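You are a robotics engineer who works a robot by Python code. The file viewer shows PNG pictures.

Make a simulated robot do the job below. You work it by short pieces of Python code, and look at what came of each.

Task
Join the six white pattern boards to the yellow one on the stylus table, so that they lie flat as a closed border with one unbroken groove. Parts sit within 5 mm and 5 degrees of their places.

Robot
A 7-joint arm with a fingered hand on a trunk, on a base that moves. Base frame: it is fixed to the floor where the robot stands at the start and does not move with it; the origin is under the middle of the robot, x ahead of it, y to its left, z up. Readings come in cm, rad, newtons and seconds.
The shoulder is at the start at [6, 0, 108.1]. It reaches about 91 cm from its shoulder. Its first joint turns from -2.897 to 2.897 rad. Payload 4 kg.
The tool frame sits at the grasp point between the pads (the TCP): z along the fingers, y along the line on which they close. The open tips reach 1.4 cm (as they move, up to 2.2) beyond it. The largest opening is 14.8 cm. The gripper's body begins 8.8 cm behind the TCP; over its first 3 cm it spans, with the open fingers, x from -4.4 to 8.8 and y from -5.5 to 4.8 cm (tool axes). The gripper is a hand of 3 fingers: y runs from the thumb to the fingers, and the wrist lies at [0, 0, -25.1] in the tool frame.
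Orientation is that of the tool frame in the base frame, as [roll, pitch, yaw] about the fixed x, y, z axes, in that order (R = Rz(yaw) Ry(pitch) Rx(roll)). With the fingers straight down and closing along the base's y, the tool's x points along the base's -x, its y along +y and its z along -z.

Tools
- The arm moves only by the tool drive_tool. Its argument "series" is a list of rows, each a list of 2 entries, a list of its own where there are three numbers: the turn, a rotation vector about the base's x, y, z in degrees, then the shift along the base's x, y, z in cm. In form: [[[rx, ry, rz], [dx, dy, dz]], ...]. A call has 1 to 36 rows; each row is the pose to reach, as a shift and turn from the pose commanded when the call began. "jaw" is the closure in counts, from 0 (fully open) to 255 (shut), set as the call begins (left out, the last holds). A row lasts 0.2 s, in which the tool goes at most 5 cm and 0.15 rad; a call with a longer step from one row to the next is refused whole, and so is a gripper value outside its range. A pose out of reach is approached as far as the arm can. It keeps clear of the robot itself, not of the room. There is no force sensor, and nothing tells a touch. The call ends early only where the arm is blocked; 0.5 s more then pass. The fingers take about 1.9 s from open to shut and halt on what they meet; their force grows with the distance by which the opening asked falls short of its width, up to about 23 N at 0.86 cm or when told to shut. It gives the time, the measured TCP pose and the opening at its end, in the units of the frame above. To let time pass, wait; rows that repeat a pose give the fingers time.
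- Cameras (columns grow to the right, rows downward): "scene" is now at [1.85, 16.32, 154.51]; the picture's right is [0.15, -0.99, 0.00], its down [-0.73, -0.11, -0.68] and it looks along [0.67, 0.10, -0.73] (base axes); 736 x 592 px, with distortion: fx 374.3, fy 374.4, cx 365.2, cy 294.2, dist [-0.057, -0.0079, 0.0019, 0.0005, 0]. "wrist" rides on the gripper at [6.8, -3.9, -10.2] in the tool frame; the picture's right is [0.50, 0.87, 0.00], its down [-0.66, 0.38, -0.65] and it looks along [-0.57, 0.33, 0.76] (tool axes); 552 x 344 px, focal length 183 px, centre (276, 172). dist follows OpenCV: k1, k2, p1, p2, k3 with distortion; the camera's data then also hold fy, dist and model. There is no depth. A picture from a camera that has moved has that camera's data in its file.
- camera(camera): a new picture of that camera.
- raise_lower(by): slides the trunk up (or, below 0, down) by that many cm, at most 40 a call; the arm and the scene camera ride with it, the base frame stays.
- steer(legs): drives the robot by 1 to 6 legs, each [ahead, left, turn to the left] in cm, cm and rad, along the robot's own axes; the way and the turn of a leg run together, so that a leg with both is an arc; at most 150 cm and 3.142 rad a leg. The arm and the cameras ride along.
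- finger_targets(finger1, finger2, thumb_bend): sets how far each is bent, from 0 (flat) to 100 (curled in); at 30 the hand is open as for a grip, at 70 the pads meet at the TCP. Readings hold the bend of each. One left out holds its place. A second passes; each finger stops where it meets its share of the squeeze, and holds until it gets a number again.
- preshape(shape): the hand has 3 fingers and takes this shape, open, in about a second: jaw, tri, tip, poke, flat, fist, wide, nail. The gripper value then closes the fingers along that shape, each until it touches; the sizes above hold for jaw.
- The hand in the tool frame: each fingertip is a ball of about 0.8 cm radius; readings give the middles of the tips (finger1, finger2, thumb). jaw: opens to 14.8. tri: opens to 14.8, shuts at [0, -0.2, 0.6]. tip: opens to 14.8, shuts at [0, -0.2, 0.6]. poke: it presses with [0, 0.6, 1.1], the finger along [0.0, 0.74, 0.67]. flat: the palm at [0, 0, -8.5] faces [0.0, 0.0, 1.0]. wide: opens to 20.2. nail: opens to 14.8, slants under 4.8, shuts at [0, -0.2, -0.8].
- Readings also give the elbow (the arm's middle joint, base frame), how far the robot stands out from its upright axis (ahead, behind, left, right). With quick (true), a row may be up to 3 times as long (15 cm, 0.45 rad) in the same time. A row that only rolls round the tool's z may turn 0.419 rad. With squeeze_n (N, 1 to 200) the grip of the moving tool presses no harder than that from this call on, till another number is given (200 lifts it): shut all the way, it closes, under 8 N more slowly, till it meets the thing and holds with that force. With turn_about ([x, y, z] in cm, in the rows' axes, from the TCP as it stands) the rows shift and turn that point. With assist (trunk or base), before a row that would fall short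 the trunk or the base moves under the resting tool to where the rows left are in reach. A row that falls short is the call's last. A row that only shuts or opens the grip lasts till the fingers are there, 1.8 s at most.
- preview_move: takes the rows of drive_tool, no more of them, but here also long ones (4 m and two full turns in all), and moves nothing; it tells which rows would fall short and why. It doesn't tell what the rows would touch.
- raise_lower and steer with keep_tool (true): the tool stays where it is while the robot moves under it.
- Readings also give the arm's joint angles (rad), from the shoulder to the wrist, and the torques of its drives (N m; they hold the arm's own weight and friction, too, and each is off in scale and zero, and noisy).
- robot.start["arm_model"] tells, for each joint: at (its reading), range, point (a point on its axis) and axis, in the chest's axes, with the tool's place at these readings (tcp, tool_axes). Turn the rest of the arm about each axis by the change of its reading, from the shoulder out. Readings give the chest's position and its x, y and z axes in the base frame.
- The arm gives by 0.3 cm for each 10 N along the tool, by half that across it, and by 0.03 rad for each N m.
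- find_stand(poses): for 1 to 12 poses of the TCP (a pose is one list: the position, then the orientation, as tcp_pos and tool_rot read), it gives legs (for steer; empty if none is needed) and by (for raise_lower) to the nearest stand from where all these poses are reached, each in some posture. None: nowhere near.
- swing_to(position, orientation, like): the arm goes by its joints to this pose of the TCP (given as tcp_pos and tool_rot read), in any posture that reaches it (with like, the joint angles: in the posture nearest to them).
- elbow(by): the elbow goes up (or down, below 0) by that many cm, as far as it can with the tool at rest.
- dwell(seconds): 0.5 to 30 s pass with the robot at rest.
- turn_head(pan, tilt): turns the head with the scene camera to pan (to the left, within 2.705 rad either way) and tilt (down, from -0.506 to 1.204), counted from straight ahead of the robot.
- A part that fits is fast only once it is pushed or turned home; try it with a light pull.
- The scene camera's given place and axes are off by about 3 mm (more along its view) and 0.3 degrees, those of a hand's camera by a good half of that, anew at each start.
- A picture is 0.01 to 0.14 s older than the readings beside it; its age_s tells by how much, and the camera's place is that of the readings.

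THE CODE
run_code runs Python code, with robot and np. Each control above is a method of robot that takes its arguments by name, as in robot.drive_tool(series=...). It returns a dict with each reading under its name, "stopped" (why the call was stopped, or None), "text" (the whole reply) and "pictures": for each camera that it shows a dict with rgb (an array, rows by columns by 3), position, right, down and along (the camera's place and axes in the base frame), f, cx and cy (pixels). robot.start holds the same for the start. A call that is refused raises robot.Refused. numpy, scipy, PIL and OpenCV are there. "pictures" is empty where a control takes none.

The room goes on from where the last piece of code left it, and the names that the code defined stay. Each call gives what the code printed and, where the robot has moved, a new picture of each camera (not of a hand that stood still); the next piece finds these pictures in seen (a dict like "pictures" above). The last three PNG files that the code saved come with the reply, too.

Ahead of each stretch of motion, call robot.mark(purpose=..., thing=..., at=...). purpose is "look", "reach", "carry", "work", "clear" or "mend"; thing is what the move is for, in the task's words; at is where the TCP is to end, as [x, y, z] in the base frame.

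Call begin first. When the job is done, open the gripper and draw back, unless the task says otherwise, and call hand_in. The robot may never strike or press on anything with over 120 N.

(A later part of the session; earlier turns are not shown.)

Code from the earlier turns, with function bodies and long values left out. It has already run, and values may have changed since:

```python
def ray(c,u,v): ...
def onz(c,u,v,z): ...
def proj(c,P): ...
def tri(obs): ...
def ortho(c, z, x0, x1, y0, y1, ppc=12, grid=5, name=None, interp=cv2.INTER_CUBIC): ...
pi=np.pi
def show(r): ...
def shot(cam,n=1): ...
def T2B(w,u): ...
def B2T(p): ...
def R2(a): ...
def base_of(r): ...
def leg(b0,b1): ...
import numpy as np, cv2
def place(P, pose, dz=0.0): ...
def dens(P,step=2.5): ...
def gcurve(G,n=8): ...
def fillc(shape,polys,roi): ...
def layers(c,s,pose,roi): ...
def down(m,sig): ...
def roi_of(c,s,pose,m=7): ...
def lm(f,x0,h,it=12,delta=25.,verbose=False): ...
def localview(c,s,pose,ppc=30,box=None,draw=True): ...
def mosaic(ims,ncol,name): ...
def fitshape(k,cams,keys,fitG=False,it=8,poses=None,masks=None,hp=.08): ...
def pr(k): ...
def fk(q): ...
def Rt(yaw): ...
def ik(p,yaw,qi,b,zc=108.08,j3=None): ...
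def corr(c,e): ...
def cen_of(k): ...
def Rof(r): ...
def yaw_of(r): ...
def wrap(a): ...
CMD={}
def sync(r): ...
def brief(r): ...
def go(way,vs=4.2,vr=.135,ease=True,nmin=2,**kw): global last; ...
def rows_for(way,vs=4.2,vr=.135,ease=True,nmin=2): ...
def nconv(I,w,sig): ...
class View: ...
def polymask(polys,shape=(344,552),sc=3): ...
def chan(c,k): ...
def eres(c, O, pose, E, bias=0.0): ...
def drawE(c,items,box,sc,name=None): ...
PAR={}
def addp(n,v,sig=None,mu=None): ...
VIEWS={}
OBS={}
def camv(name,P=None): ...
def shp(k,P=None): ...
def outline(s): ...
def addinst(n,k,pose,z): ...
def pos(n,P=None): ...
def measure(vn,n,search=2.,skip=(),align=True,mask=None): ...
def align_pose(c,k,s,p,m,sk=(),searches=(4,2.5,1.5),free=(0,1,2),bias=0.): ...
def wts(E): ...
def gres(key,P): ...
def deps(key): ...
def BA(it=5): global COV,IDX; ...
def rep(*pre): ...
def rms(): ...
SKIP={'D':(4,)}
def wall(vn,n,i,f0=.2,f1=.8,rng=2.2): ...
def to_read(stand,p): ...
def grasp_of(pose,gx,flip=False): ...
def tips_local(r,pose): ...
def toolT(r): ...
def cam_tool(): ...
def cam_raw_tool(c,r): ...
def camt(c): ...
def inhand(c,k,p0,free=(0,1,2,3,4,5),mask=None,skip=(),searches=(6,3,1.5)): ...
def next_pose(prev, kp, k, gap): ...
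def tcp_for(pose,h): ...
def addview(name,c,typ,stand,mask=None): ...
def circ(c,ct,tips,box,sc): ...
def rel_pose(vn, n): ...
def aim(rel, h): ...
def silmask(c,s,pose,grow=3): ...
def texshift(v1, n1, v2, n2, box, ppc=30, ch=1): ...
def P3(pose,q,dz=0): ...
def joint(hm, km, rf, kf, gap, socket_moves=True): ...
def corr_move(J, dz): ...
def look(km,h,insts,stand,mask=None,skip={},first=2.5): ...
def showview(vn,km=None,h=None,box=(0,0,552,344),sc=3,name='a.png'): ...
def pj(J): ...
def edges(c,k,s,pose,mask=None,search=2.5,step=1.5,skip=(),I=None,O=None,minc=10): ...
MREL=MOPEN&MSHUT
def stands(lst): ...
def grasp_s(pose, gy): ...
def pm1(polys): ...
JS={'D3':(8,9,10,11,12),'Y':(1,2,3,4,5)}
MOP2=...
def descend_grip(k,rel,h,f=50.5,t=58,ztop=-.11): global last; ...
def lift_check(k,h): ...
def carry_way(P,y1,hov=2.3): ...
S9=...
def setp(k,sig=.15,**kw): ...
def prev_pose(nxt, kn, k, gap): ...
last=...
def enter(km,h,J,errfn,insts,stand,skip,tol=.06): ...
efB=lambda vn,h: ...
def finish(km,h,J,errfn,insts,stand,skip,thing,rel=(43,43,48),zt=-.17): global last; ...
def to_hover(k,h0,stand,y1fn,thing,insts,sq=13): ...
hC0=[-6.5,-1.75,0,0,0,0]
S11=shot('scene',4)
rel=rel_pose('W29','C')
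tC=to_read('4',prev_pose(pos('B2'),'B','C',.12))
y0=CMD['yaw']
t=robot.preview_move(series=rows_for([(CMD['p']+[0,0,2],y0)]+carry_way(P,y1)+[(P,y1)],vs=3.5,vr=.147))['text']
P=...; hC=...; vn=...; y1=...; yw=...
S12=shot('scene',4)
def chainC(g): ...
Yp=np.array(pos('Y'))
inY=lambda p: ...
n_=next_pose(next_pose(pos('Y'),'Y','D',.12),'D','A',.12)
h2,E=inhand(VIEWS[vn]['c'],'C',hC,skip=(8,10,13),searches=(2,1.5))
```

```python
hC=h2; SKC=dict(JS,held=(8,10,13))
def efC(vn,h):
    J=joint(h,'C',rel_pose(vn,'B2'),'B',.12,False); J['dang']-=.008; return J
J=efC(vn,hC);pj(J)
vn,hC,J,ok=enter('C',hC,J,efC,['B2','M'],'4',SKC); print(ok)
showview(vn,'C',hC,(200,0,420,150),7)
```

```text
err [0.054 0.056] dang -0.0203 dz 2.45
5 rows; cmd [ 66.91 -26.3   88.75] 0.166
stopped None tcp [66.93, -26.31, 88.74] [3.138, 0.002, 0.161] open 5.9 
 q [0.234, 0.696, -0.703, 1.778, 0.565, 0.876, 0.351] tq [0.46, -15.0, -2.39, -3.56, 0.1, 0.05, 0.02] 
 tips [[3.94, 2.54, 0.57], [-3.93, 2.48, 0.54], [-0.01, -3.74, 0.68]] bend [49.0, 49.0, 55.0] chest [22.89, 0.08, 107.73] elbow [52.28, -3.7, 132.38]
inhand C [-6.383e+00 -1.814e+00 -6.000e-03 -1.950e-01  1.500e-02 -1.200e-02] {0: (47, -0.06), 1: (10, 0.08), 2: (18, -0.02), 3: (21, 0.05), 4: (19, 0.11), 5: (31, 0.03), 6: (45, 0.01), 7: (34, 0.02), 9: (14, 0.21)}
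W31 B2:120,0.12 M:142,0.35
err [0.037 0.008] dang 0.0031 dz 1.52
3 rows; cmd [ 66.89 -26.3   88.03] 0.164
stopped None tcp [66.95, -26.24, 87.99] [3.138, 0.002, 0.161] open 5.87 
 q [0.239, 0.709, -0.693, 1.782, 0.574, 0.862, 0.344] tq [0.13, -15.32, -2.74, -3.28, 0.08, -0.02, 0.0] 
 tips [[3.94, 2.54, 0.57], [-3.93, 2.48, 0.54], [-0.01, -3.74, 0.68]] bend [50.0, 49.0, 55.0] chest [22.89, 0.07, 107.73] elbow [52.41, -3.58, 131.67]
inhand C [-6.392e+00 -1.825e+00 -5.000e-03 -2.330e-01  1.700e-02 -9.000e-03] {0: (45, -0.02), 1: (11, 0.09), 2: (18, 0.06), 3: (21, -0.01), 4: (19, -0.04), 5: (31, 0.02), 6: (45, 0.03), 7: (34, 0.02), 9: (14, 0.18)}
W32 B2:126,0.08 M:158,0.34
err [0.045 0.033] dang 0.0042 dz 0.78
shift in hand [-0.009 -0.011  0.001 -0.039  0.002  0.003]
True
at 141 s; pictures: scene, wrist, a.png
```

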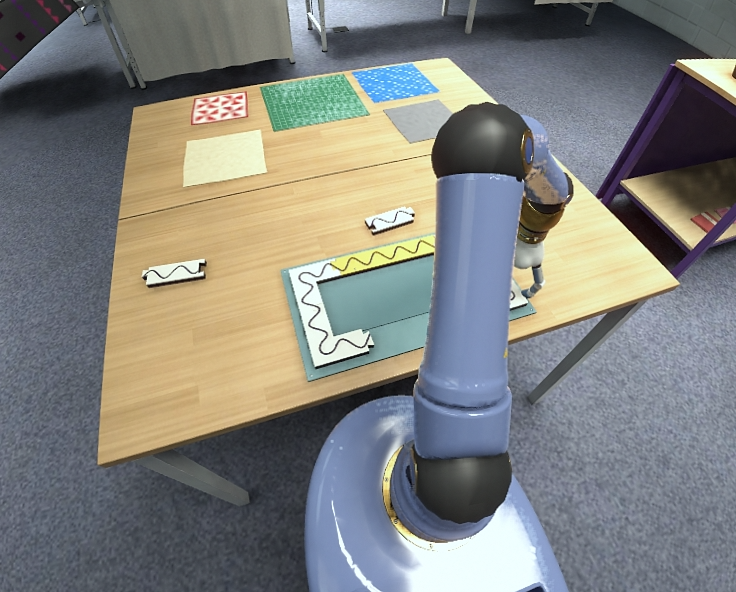

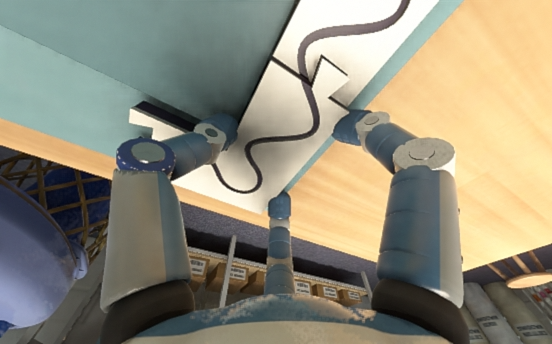

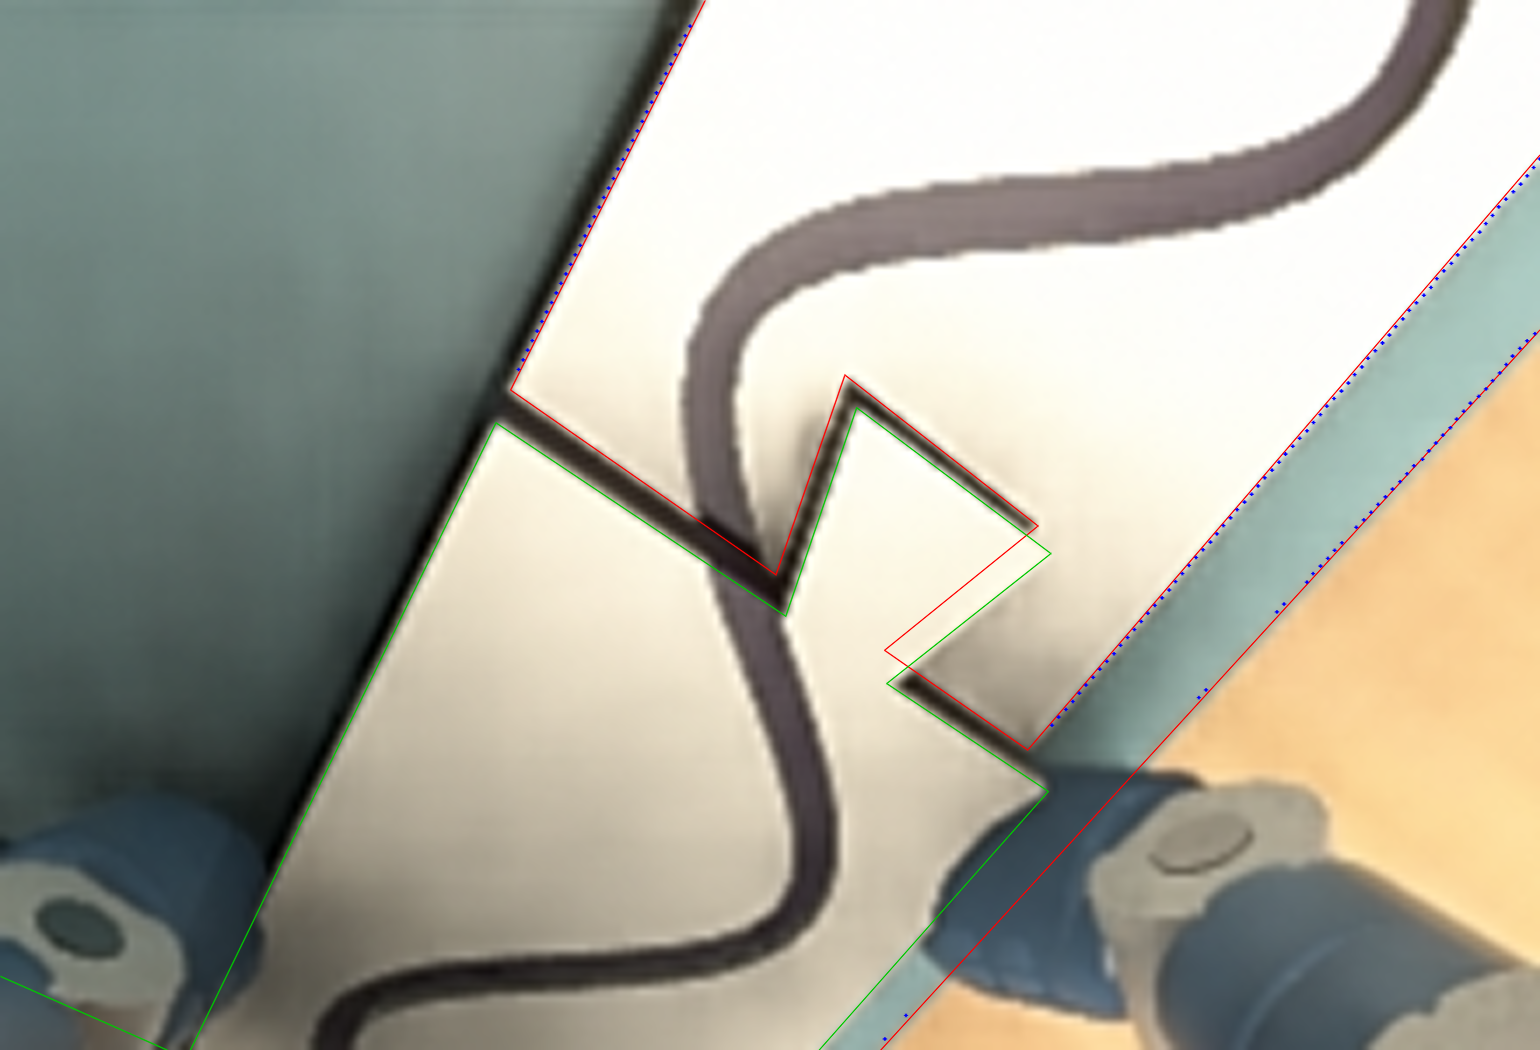

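```python
J2=dict(J); J2['err']=np.array([0.,.2]); J2['dang']=0.
r=go([corr_move(J2,-.3)],vs=.25,ease=False)
r=go([(CMD['p']+[0,0,-.4],CMD['yaw'])],vs=.25,ease=False)
addinst('B3','B',prev_pose(pos('Y'),'Y','B',.12),'z.Y'); JS['B3']=(1,2,3,4,5,8,9,10,11,12); SKC=dict(JS,held=(8,10,13))
vn,hC=look('C',hC,['B3','M'],'4',skip=SKC)
def toworld(vn,h):
    r_=rel_pose(vn,'Y'); Yp=pos('Y'); a=Yp[2]-r_[2]
    return np.r_[np.array(Yp[:2])+R2(a)@(np.array(h[:2])-r_[:2]),h[2]+a,Yp[3]]
pj(joint(hC,'C',rel_pose(vn,'B3'),'B',.12,False)); print('C',inY(toworld(vn,hC)),'B',inY(pos('B3')))
robot.mark(purpose='clear',thing='white corner board at the near right corner',at=(CMD['p']+[0,0,3]).tolist())
r=robot.finger_targets(finger1=43,finger2=43,thumb_bend=48); brief(r); last=r
vn,hC=look('C',hC,['B3','M'],'4',mask=MREL,skip=dict(JS,held=(1,2,3,4,5,8,10)))
pj(joint(hC,'C',rel_pose(vn,'B3'),'B',.12,False)); print('C',inY(toworld(vn,hC)),'B',inY(pos('B3')))
showview(vn,None,None,(50,0,450,240),4)
```

```text
2 rows; cmd [ 66.92 -26.5   87.73] 0.164
stopped None tcp [66.98, -26.59, 87.6] [3.139, 0.001, 0.161] open 5.87 
 q [0.251, 0.716, -0.686, 1.778, 0.581, 0.857, 0.335] tq [0.1, -15.47, -2.81, -2.45, -0.09, -0.07, 0.09] 
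 tips [[3.92, 2.43, 0.58], [-3.93, 2.48, 0.54], [-0.04, -3.88, 0.72]] bend [50.0, 49.0, 54.0] chest [22.89, 0.09, 107.73] elbow [52.86, -4.39, 131.52]
2 rows; cmd [ 66.92 -26.5   87.33] 0.164
stopped None tcp [66.89, -26.36, 87.32] [3.141, 0.0, 0.161] open 5.86 
 q [0.257, 0.723, -0.681, 1.777, 0.585, 0.855, 0.333] tq [1.48, -12.36, -2.3, -1.27, -0.56, 0.21, -0.08] 
 tips [[3.92, 2.43, 0.58], [-3.91, 2.51, 0.64], [0.05, -3.77, 0.7]] bend [50.0, 49.0, 54.0] chest [22.87, 0.1, 107.74] elbow [52.63, -4.18, 131.26]
inhand C [-6.351e+00 -1.908e+00  4.000e-03 -2.330e-01  2.300e-02 -0.000e+00] {0: (45, -0.03), 1: (11, 0.01), 2: (13, -0.23), 3: (21, -0.03), 4: (19, -0.45), 5: (30, -0.04), 6: (45, 0.07), 7: (33, 0.04), 9: (14, 0.22)}
W33 B3:124,0.11 M:166,0.36
err [-0.106 -0.016] dang 0.0159 dz 0.23
C [-11.428  25.301  -1.56 ] B [-1.1353e+01 -1.0000e-03 -5.0000e-03]
stopped None tcp [67.04, -26.4, 87.31] [3.141, 0.002, 0.161] open 7.74 
 q [0.255, 0.724, -0.681, 1.778, 0.585, 0.853, 0.333] tq [1.07, -14.66, -2.43, -2.95, -0.03, -0.08, 0.01] 
 tips [[4.97, 3.02, 0.6], [-4.86, 3.19, 0.55], [-0.04, -4.89, 0.58]] bend [44.0, 43.0, 47.0] chest [22.87, 0.09, 107.73] elbow [52.63, -4.18, 131.26]
inhand C [-6.264e+00 -2.054e+00  1.400e-02 -2.260e-01  5.000e-03  2.000e-03] {0: (44, -0.01), 6: (46, 0.01), 7: (12, -0.04), 9: (1, -0.58), 13: (58, -0.0)}
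W34 B3:115,0.09 M:139,0.36
err [-0.05 -0.01] dang 0.0269 dz -0.01
C [-11.55   25.201  -1.548] B [-1.1328e+01 -1.0000e-03 -4.0000e-03]
at 144 s; pictures: scene, wrist, a.png
```

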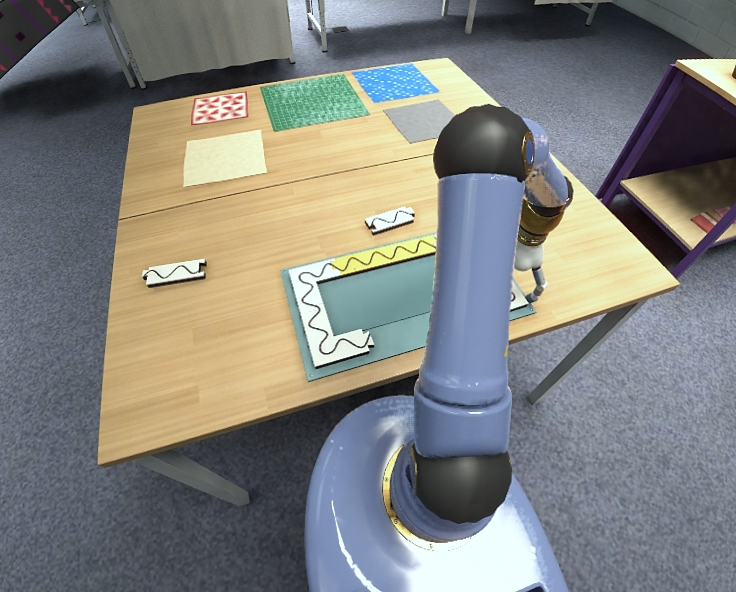

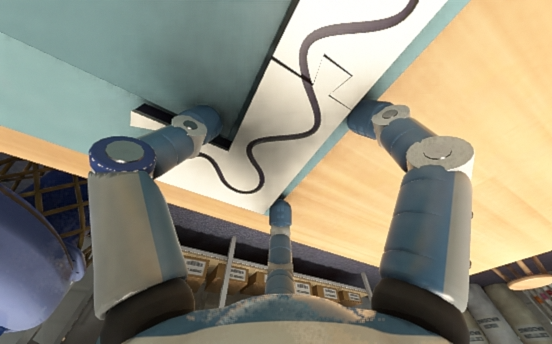

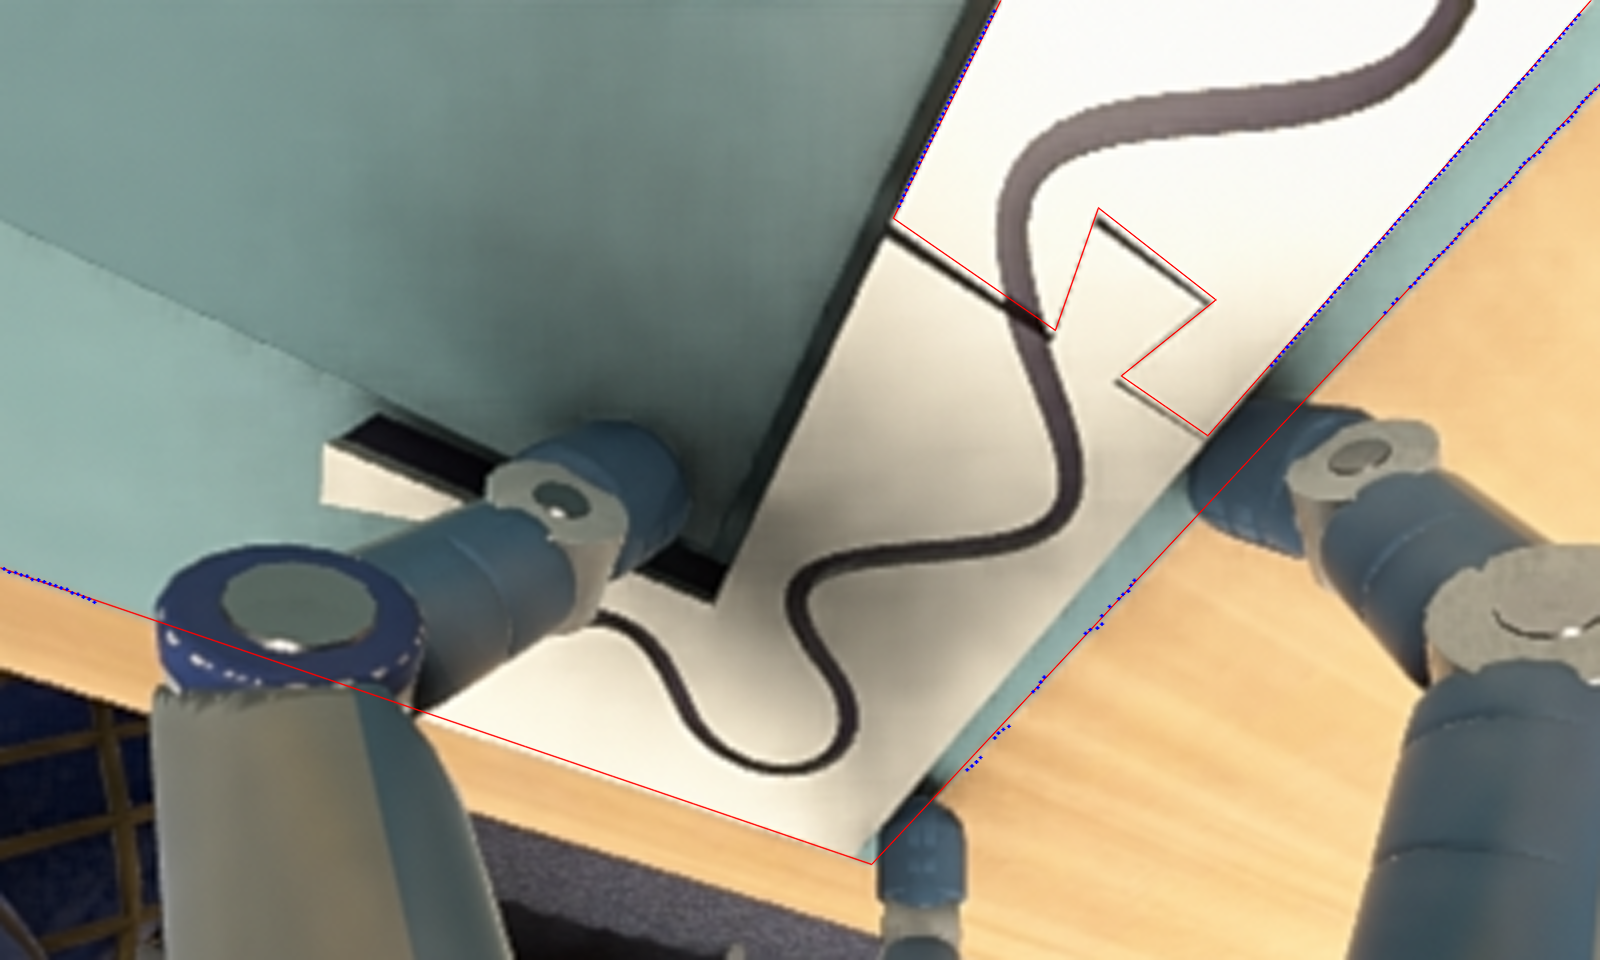

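```python
addinst('C2','C',toworld(vn,hC),'z.Y'); JS['C2']=(1,2,3,4,5)
VIEWS[vn]['mask']=MREL; measure(vn,'C2',1.5,skip=JS['C2']); BA(2)
hF0=[-5.85,-1.75,0,0,0,0]
rel=to_hover('F',hF0,'4',lambda y0,yw:y0+wrap(yw-y0),'short straight white board',['F','Y','M'],sq=12)
S13=shot('scene',4)
```

```text
every row is in reach
fingertips at the last pose, as now bent (base frame): [[89.9, -10.7, 85.9], [87.3, -1.2, 85.9], [96.2, -3.9, 85.9]] [91.44648741 -5.14968709 86.576844  ] 0.16392203812688474 -1.3125481707100901
2 rows; cmd [ 66.92 -26.5   89.93] 0.164
stopped None tcp [66.89, -26.47, 89.88] [3.14, 0.002, 0.161] open 7.38 
 q [0.22, 0.684, -0.73, 1.772, 0.562, 0.904, 0.349] tq [0.84, -14.11, -2.44, -3.43, 0.06, 0.1, 0.03] 
 tips [[4.94, 2.88, 0.6], [-5.03, 2.99, 0.59], [-0.03, -4.43, 0.65]] bend [43.0, 43.0, 50.0] chest [22.89, 0.09, 107.8] elbow [51.91, -3.44, 132.46]
12 rows; cmd [91.45 -5.15 90.5 ] -1.313
stopped None tcp [91.48, -5.13, 90.35] [3.136, 0.002, -1.314] open 10.38 
 q [-0.075, 1.201, -0.909, 0.799, 0.838, 1.415, 2.485] tq [-0.06, -21.52, -2.79, -2.8, 0.13, -0.01, 0.03] 
 tips [[5.31, 3.06, 0.57], [-5.33, 3.1, 0.61], [0.05, -6.07, 0.65]] bend [41.0, 41.0, 42.0] chest [22.89, 0.08, 107.74] elbow [60.84, 4.88, 118.1]
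W35 F:311,0.12 Y:111,0.15 M:260,0.49
F. L=11.631(0.013) tc=3.187(0.007) tn=1.783(0.016) tt=2.605(0.017) tl=1.333(0.006) sc=1.642(0.009) sn=1.256(0.031) st=2.540(0.041) sl=1.328(0.007)
p.F. 0=88.223(0.058) 1=0.074(0.063) 2=-1.313(0.001)
[-5.897e+00 -1.944e+00  3.000e-03 -3.770e+00  1.000e-03  3.000e-03]
at 148 s; pictures: scene, wrist, a.png
```

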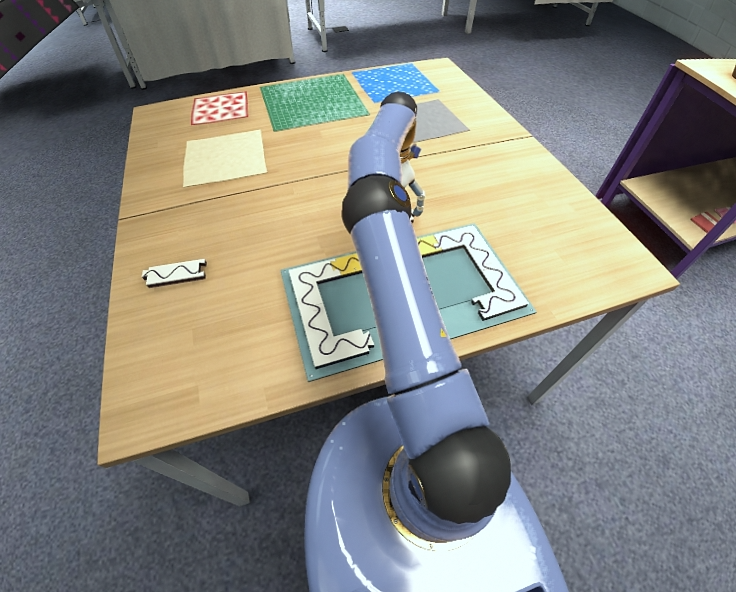

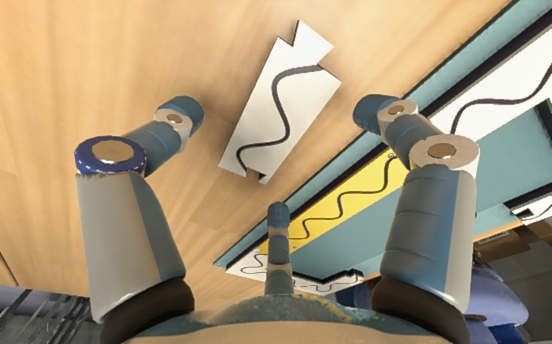

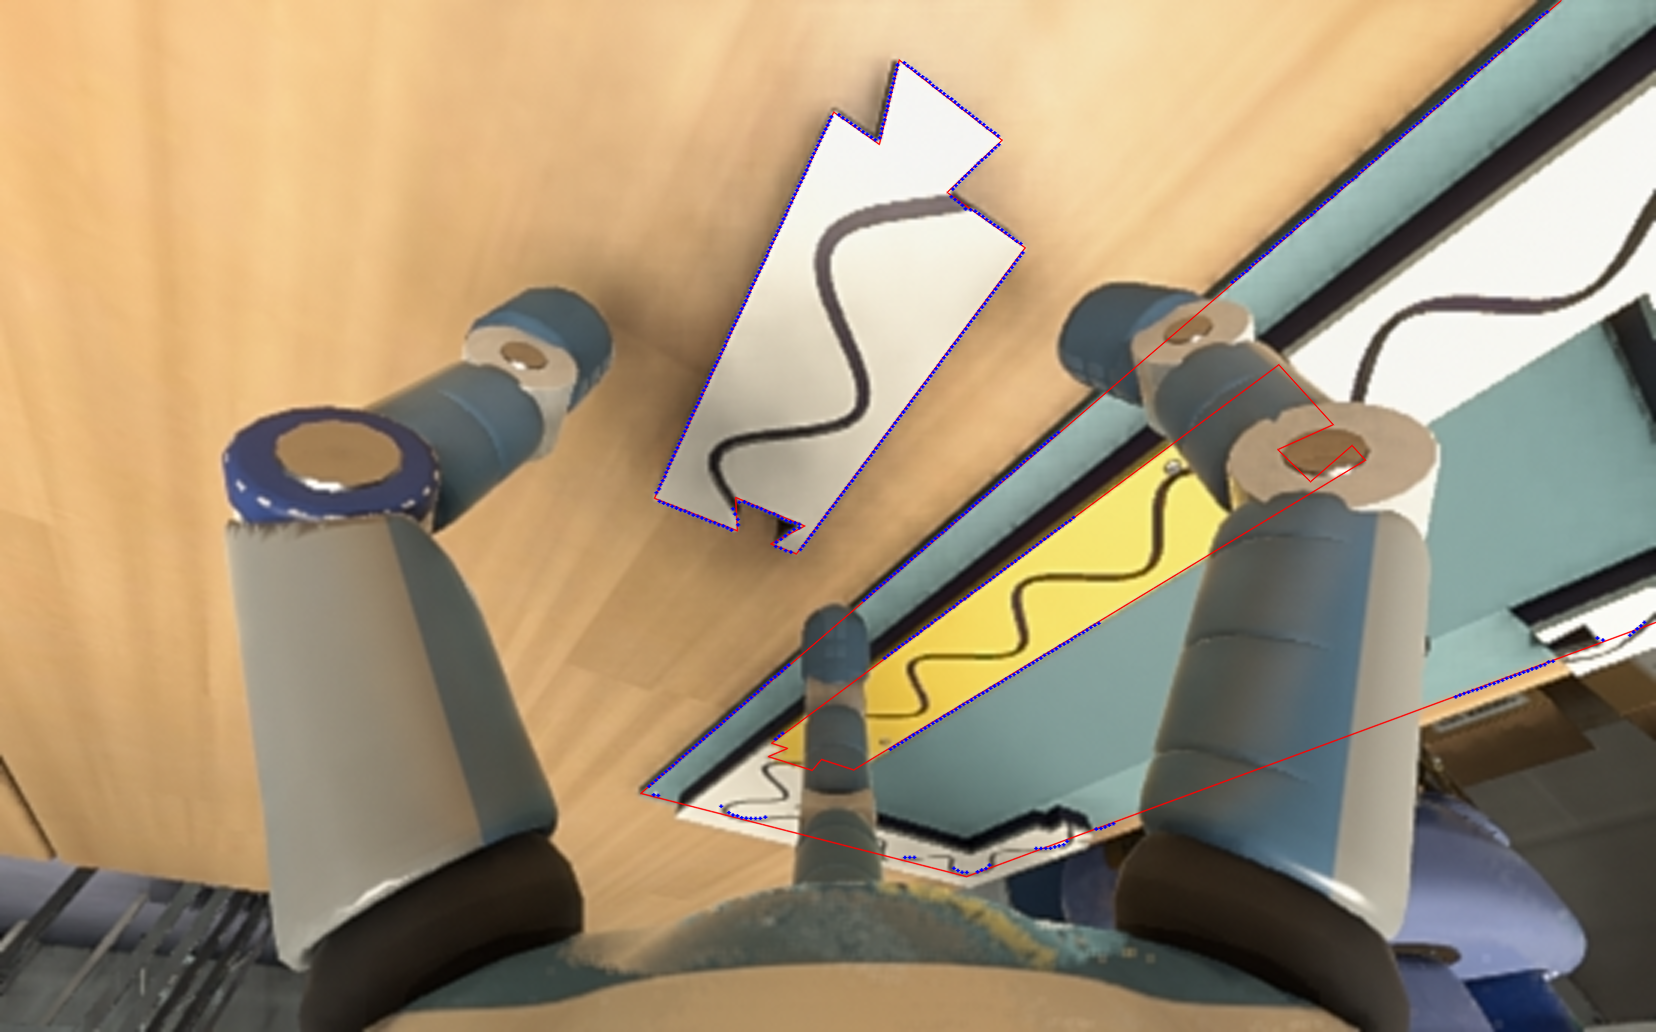

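```python
addview('S13',S13,'S','4',pm1([[(375,95),(420,90),(430,220),(418,240),(470,370),(520,450),(575,592),(300,592),(305,480),(385,395),(340,210),(345,150)]]))
OBS.pop(('W35','M'),None)
for i in range(2):
    for n in('A3','D4','Y','B3','C2','E'): measure('S13',n,1.5,skip=JS.get(n,()))
    measure('W35','B3',1.5,skip=JS['B3']+(13,))
    BA(2)
Yp=np.array(pos('Y'))
print('A',inY(pos('A3')),'B',inY(pos('B3')),'C',inY(pos('C2')),'C from A',inY(chainC(.12)))
rel=rel_pose('W35','F')
hF=descend_grip('F',rel,hF0[:3],ztop=-.15)
tF=to_read('4',prev_pose(pos('C2'),'C','F',.12)); P,yw=tcp_for(tF,hF); y0=CMD['yaw']; y1=y0+wrap(yw-y0)
t=robot.preview_move(series=rows_for([(CMD['p']+[0,0,2],y0)]+carry_way(P,y1)+[(P,y1)],vs=3.5))['text']; print(t,P,y0,y1)
if 'every row' in t and last['opening']<6.3:
    robot.mark(purpose='carry',thing='short straight white board to the near side of the border',at=P.tolist())
    hF,ok=lift_check('F',hF)
    if ok:
        P,yw=tcp_for(tF,hF); y1=y0+wrap(yw-y0)
        r=go(carry_way(P,y1),vs=3.5)
        vn,hF=look('F',hF,['C2','A3'],'4',skip=JS,first=4)
        J=joint(hF,'F',rel_pose(vn,'C2'),'C',.12,False);pj(J); showview(vn,'F',hF)
```

```text
A [35.959 25.218 -3.14 ] B [-1.1349e+01  5.9000e-02 -5.0000e-03] C [-11.563  25.181  -1.547] C from A [-11.326  25.134  -1.569]
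5 rows; cmd [91.28 -5.15 86.9 ] -1.31
stopped None tcp [91.41, -5.32, 86.84] [3.137, 0.003, -1.312] open 10.38 
 q [-0.087, 1.232, -0.887, 0.859, 0.848, 1.337, 2.457] tq [-0.16, -21.75, -3.56, -2.33, 0.07, -0.05, 0.0] 
 tips [[5.31, 3.06, 0.57], [-5.33, 3.1, 0.61], [0.05, -6.07, 0.65]] bend [41.0, 41.0, 42.0] chest [22.89, 0.08, 107.74] elbow [61.06, 5.27, 117.17]
stopped None tcp [91.52, -5.16, 86.78] [3.139, 0.0, -1.314] open 5.97 
 q [-0.087, 1.23, -0.887, 0.859, 0.85, 1.337, 2.457] tq [0.56, -20.26, -3.21, -2.83, -0.07, 0.1, 0.06] 
 tips [[4.03, 2.44, 0.61], [-3.99, 2.56, 0.65], [-0.03, -3.85, 0.71]] bend [49.0, 49.0, 55.0] chest [22.89, 0.09, 107.74] elbow [61.06, 5.27, 117.17]
inhand F [-5.819e+00 -1.979e+00  6.000e-03 -3.270e-01  1.000e-03 -1.000e-03] {0: (47, -0.04), 1: (24, 0.07), 2: (20, 0.12), 3: (35, -0.01), 4: (23, 0.13), 5: (14, 0.16), 6: (79, -0.02), 7: (21, -0.02), 8: (4, -0.45), 9: (16, -0.02), 10: (5, -0.4), 11: (1, -0.11)}
every row is in reach
fingertips at the last pose, as now bent (base frame): [[58.4, -16.8, 86.8], [56.9, -9.0, 86.8], [63.9, -11.8, 86.7]] [ 60.12192862 -12.44978625  87.48216407] -1.309879484184215 -1.400277286914795
3 rows; cmd [91.28 -5.15 88.9 ] -1.31
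stopped None tcp [91.1, -5.27, 88.8] [3.14, 0.0, -1.311] open 5.93 
 q [-0.091, 1.201, -0.894, 0.857, 0.834, 1.367, 2.463] tq [-0.03, -21.71, -3.37, -2.55, 0.05, 0.0, 0.01] 
 tips [[3.95, 2.41, 0.58], [-4.03, 2.51, 0.57], [-0.03, -3.85, 0.71]] bend [49.0, 49.0, 55.0] chest [22.89, 0.09, 107.74] elbow [60.69, 5.51, 118.22]
inhand F [-5.800e+00 -1.944e+00  1.100e-02 -3.630e-01  3.000e-03 -8.000e-03] {0: (48, -0.05), 1: (24, 0.05), 2: (20, 0.12), 3: (35, -0.02), 4: (23, 0.12), 5: (14, 0.23), 6: (77, -0.02), 7: (20, -0.0), 8: (4, -0.83), 9: (16, -0.02), 10: (5, -0.51)}
11 rows; cmd [ 60.06 -12.45  89.82] -1.405
stopped None tcp [60.11, -12.47, 89.76] [3.141, -0.002, -1.402] open 5.86 
 q [-0.452, 0.583, -1.18, 2.262, 0.782, 0.803, 1.845] tq [-0.26, -9.15, -3.01, -2.5, 0.0, 0.09, 0.07] 
 tips [[3.95, 2.41, 0.58], [-4.03, 2.51, 0.57], [-0.08, -3.88, 0.71]] bend [49.0, 49.0, 55.0] chest [22.89, 0.08, 107.72] elbow [46.89, 9.03, 135.43]
inhand F [-5.779e+00 -1.925e+00  1.100e-02 -3.490e-01  5.000e-03 -5.000e-03] {0: (43, -0.09), 1: (24, -0.05), 2: (20, 0.22), 3: (2, 0.32), 4: (23, 0.12), 5: (14, 0.22), 6: (76, -0.02), 7: (17, -0.03), 8: (4, -0.85), 9: (7, 0.12), 10: (5, -0.34)}
W36 C2:92,0.07 A3:39,0.11
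err [0.029 0.168] dang 0.0052 dz 2.31
at 154 s; pictures: scene, wrist, a.png
```

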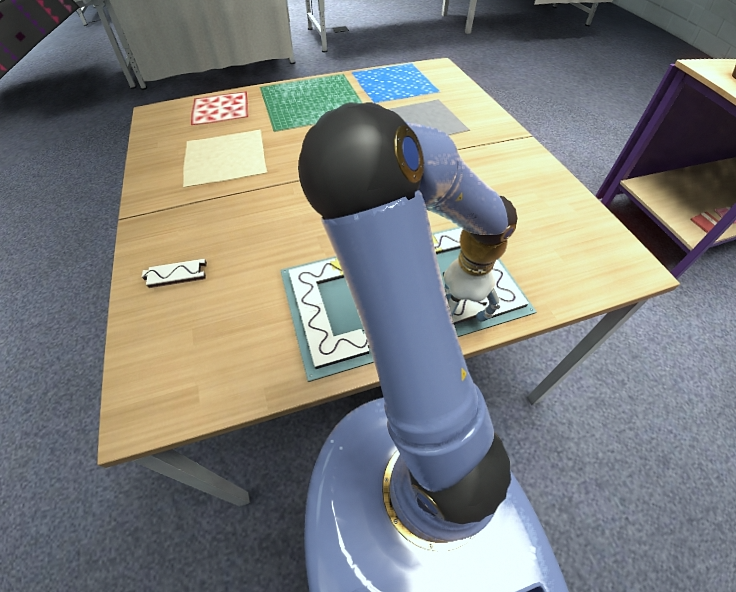

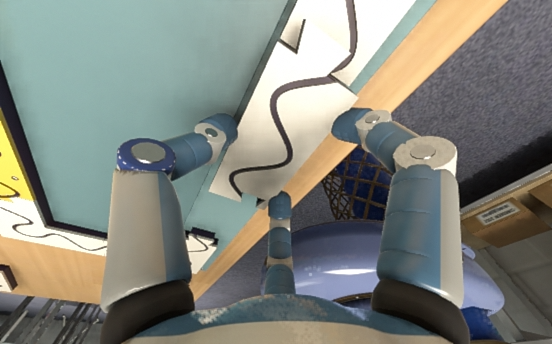

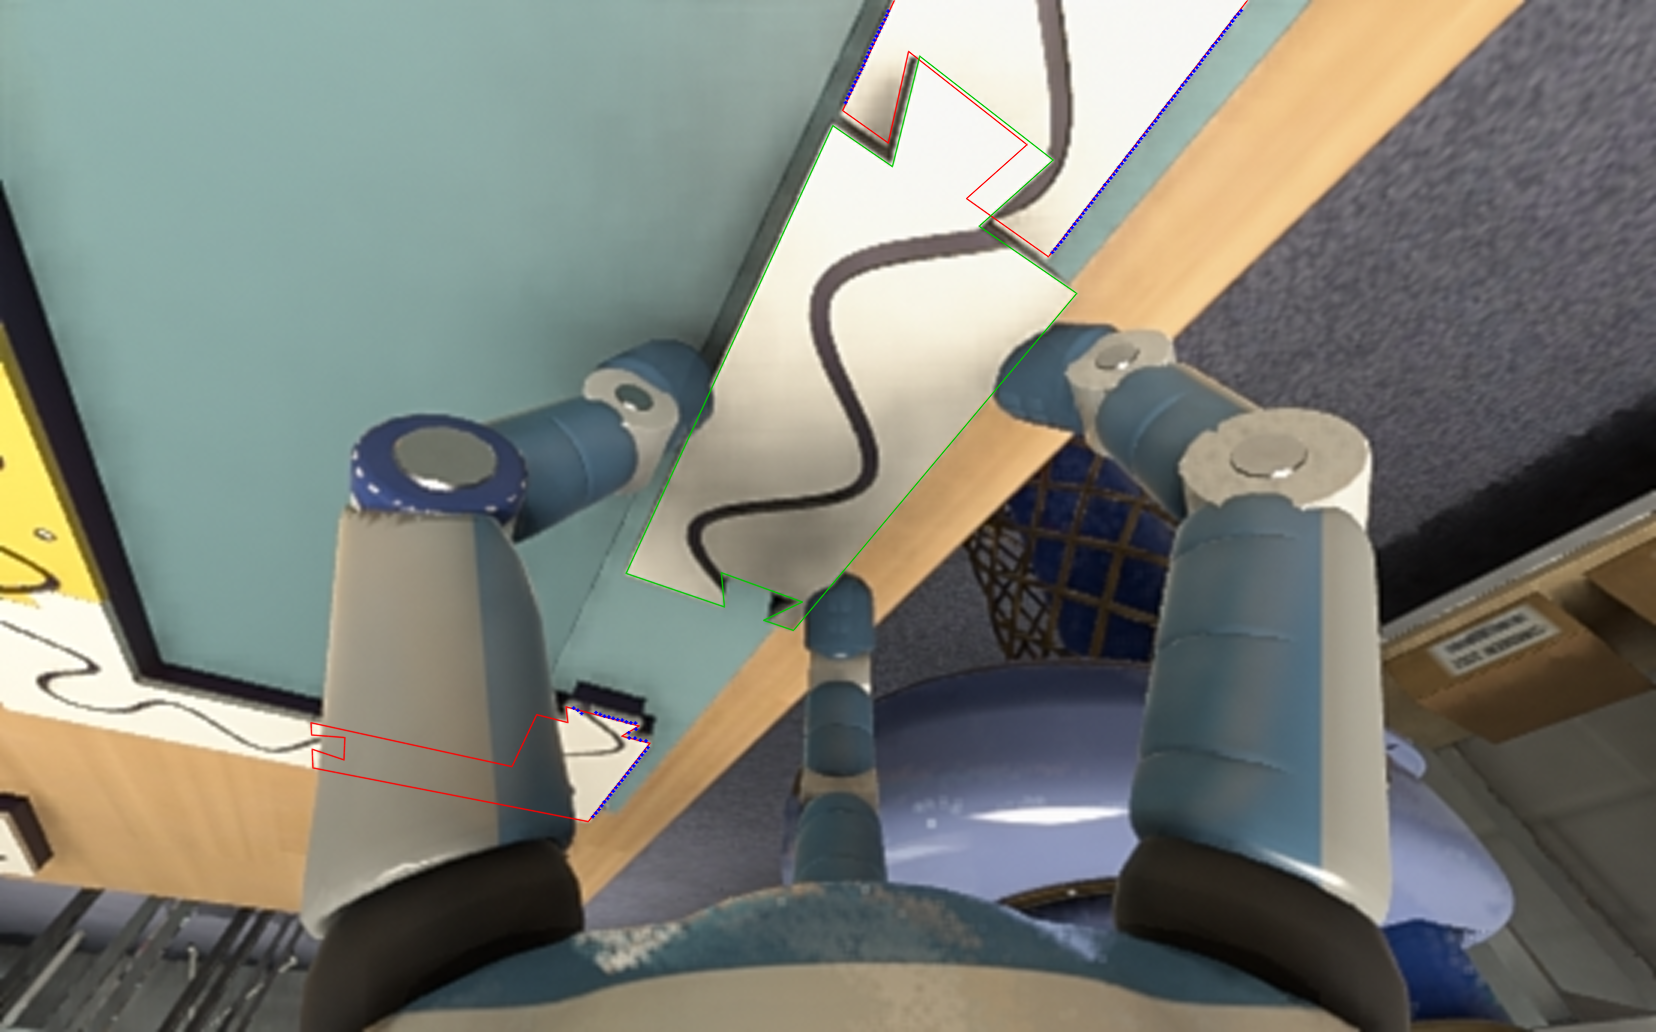

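```python
SKF=dict(JS,held=(3,8,10,11))
def efF(vn,h):
    J=joint(h,'F',rel_pose(vn,'C2'),'C',.11,False); J['dang']+=.006; return J
J=efF(vn,hF)
vn,hF,J,ok=enter('F',hF,J,efF,['C2','A3','D4','Y'],'4',SKF); print(ok)
showview(vn,'F',hF,(220,0,420,130),7)
Yp=np.array(pos('Y')); tgt=next_pose(next_pose(pos('A3'),'A','E',.12),'E','F',.12)
print('F now',inY(toworld(vn,hF)),'target',inY(tgt),'A',inY(pos('A3')),'C',inY(pos('C2')))
```

```text
4 rows; cmd [ 59.95 -12.44  89.04] -1.416
stopped None tcp [60.0, -12.57, 88.92] [3.138, -0.002, -1.409] open 5.86 
 q [-0.435, 0.597, -1.155, 2.267, 0.805, 0.787, 1.836] tq [-0.17, -10.41, -3.25, -1.89, 0.01, -0.03, 0.0] 
 tips [[3.95, 2.41, 0.58], [-4.03, 2.51, 0.57], [-0.08, -3.88, 0.71]] bend [49.0, 49.0, 55.0] chest [22.9, 0.08, 107.72] elbow [47.54, 9.33, 135.32]
inhand F [-5.778e+00 -1.916e+00  1.200e-02 -3.530e-01  7.000e-03 -2.000e-03] {0: (50, -0.06), 1: (24, -0.1), 2: (13, 0.39), 4: (23, 0.16), 5: (14, 0.26), 6: (76, -0.05), 7: (20, 0.01), 9: (7, 0.24)}
W37 C2:95,0.08 A3:38,0.11 D4:124,0.14 Y:36,0.10
err [0.076 0.074] dang 0.0017 dz 1.58
2 rows; cmd [ 59.88 -12.38  88.88] -1.418
stopped None tcp [59.98, -12.43, 88.9] [3.14, -0.001, -1.418] open 5.86 
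 q [-0.438, 0.597, -1.155, 2.271, 0.81, 0.785, 1.843] tq [0.6, -8.92, -2.54, -2.55, 0.13, -0.07, 0.03] 
 tips [[3.95, 2.41, 0.58], [-4.03, 2.51, 0.57], [-0.08, -3.88, 0.71]] bend [49.0, 49.0, 55.0] chest [22.88, 0.08, 107.72] elbow [47.47, 9.04, 135.15]
inhand F [-5.777e+00 -1.915e+00  1.100e-02 -3.510e-01  8.000e-03 -1.000e-03] {0: (50, -0.06), 1: (24, -0.06), 2: (20, 0.18), 4: (23, 0.19), 5: (14, 0.27), 6: (76, -0.05), 7: (20, 0.01), 9: (7, 0.25)}
W38 C2:94,0.08 A3:39,0.13 D4:125,0.14 Y:36,0.09
err [-0.059 -0.02 ] dang -0.0068 dz 1.49
3 rows; cmd [ 59.87 -12.42  88.18] -1.414
stopped None tcp [59.97, -12.38, 88.03] [3.14, -0.001, -1.418] open 5.85 
 q [-0.414, 0.609, -1.127, 2.276, 0.834, 0.768, 1.822] tq [0.54, -10.12, -2.98, -1.93, 0.03, 0.05, 0.0] 
 tips [[4.09, 2.27, 0.6], [-3.94, 2.57, 0.66], [-0.08, -3.88, 0.71]] bend [49.0, 49.0, 55.0] chest [22.89, 0.08, 107.72] elbow [48.03, 8.52, 134.84]
inhand F [-5.764 -1.926  0.015 -0.359  0.007 -0.006] {0: (50, -0.03), 1: (24, -0.06), 2: (10, 0.25), 4: (23, 0.04), 5: (14, 0.14), 6: (76, -0.02), 7: (21, 0.05), 9: (16, 0.0)}
W39 C2:97,0.07 A3:39,0.11 D4:123,0.15 Y:21,0.09
err [ 0.004 -0.014] dang -0.0025 dz 0.65
shift in hand [ 0.013 -0.011  0.004 -0.008 -0.001 -0.004]
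True
F now [11.225 25.652 -3.126] target [11.461 25.18  -3.14 ] A [35.969 25.212 -3.14 ] C [-11.568  25.202  -1.547]
at 157 s; pictures: scene, wrist, a.png
```

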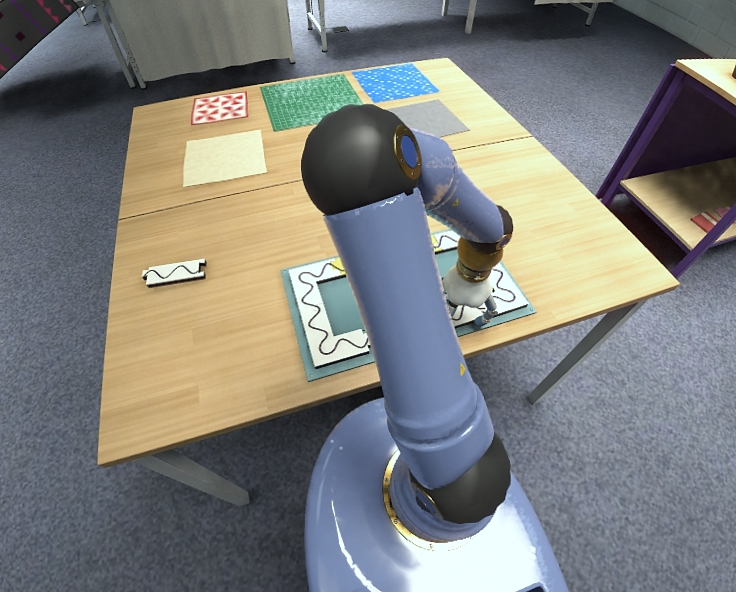

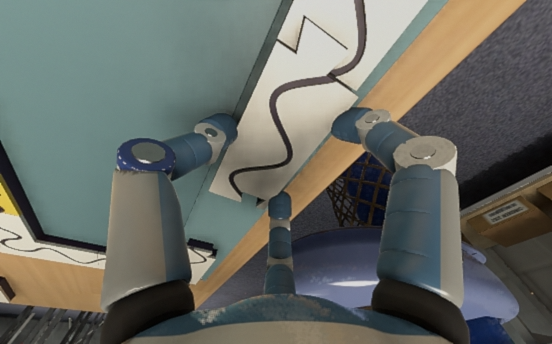

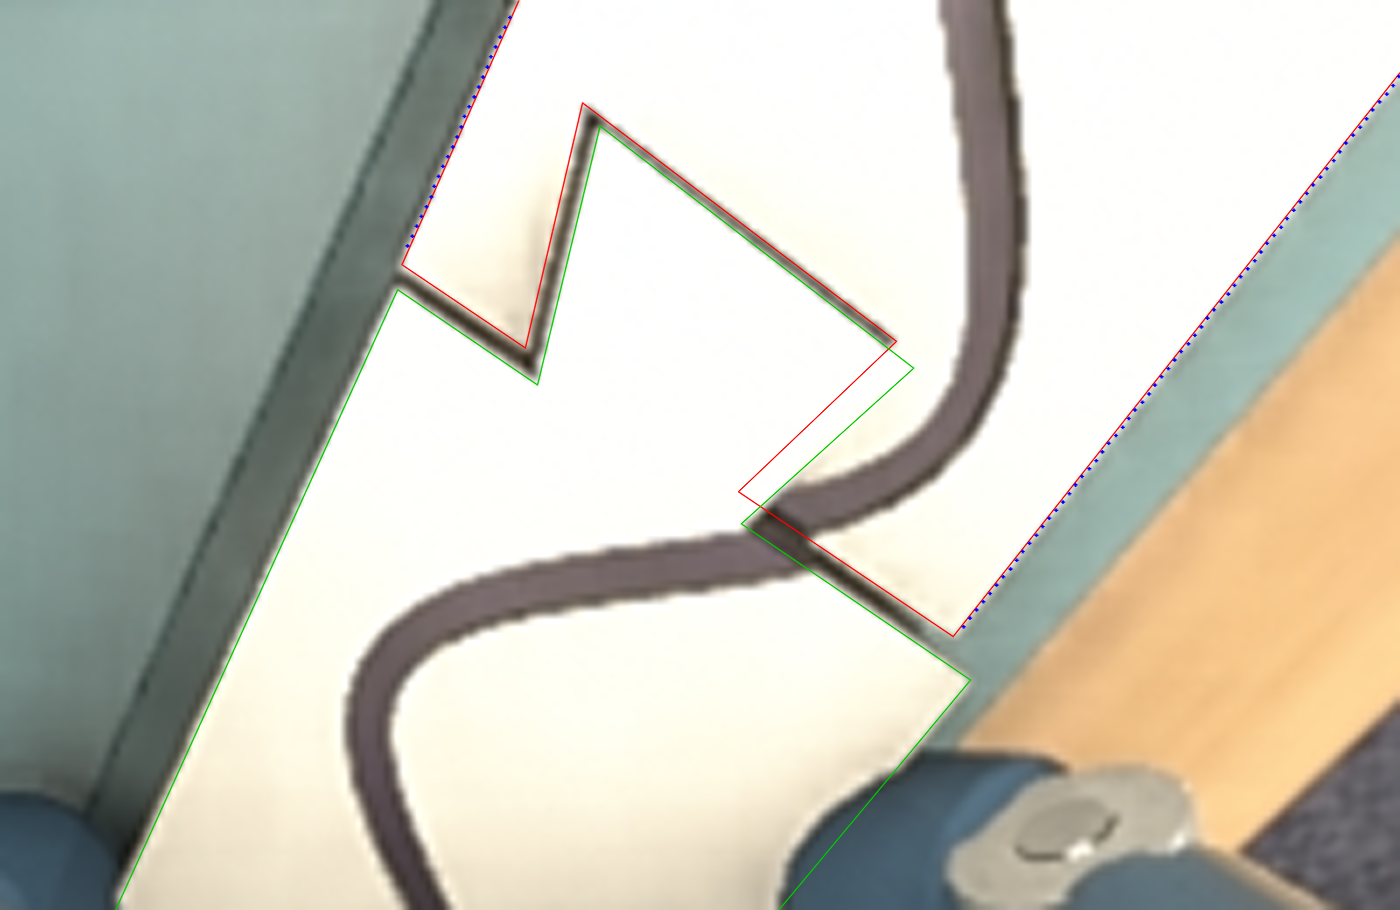

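```python
addinst('C3','C',pos('C2'),'z.Y'); JS['C3']=(1,2,3,4,5); SKF=dict(JS,held=(3,8,10,11))
def efF2(vn,h):
    rA=rel_pose(vn,'A3'); t=next_pose(next_pose(list(rA[:4]),'A','E',.12),'E','F',.12)
    q=[shp('F')['L']/2,PAR['W']/2]; A=P3(h,q)[0]; B=P3(t,q)[0]
    return dict(err=R2(-t[2])@(A-B)[:2],dang=wrap(h[2]-t[2]),dz=A[2]-P3(rel_pose(vn,'C2'),[2,8])[0][2],A=A,ang=t[2])
J=efF2(vn,hF);pj(J)
r=go([corr_move(J,.45-J['dz'])],vs=.15,ease=False)
vn,hF=look('F',hF,['C3','A3','D4','Y'],'4',skip=SKF,first=4); J=efF2(vn,hF);pj(J)
print('F',inY(toworld(vn,hF)),'C',inY(pos('C3'))); pj(joint(hF,'F',rel_pose(vn,'C3'),'C',.11,False))
showview(vn,'F',hF)
```

```text
err [ 0.199 -0.393] dang 0.0138 dz 0.62
4 rows; cmd [ 60.23 -12.15  88.02] -1.428
stopped None tcp [60.36, -12.1, 87.93] [3.139, -0.003, -1.428] open 5.85 
 q [-0.419, 0.62, -1.122, 2.269, 0.841, 0.77, 1.84] tq [-0.3, -10.59, -3.19, -2.45, 0.02, 0.05, 0.04] 
 tips [[4.09, 2.27, 0.6], [-3.94, 2.57, 0.66], [-0.08, -3.88, 0.71]] bend [49.0, 49.0, 55.0] chest [22.88, 0.08, 107.72] elbow [48.16, 9.19, 134.66]
inhand F [-5.769e+00 -1.896e+00  1.200e-02 -3.490e-01  8.000e-03 -1.000e-03] {0: (50, -0.01), 1: (24, -0.04), 2: (11, 0.07), 4: (23, -0.16), 5: (14, 0.04), 6: (76, 0.02), 7: (21, -0.08), 9: (17, 0.06)}
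W40 C3:87,0.09 A3:41,0.15 D4:124,0.15 Y:28,0.09
err [-0.088 -0.034] dang 0.0001 dz 0.52
F [11.549 25.217 -3.14 ] C [-11.722  25.258  -1.575]
err [-0.501  0.006] dang 0.0054 dz 0.56
at 158 s; pictures: scene, wrist, a.png
```

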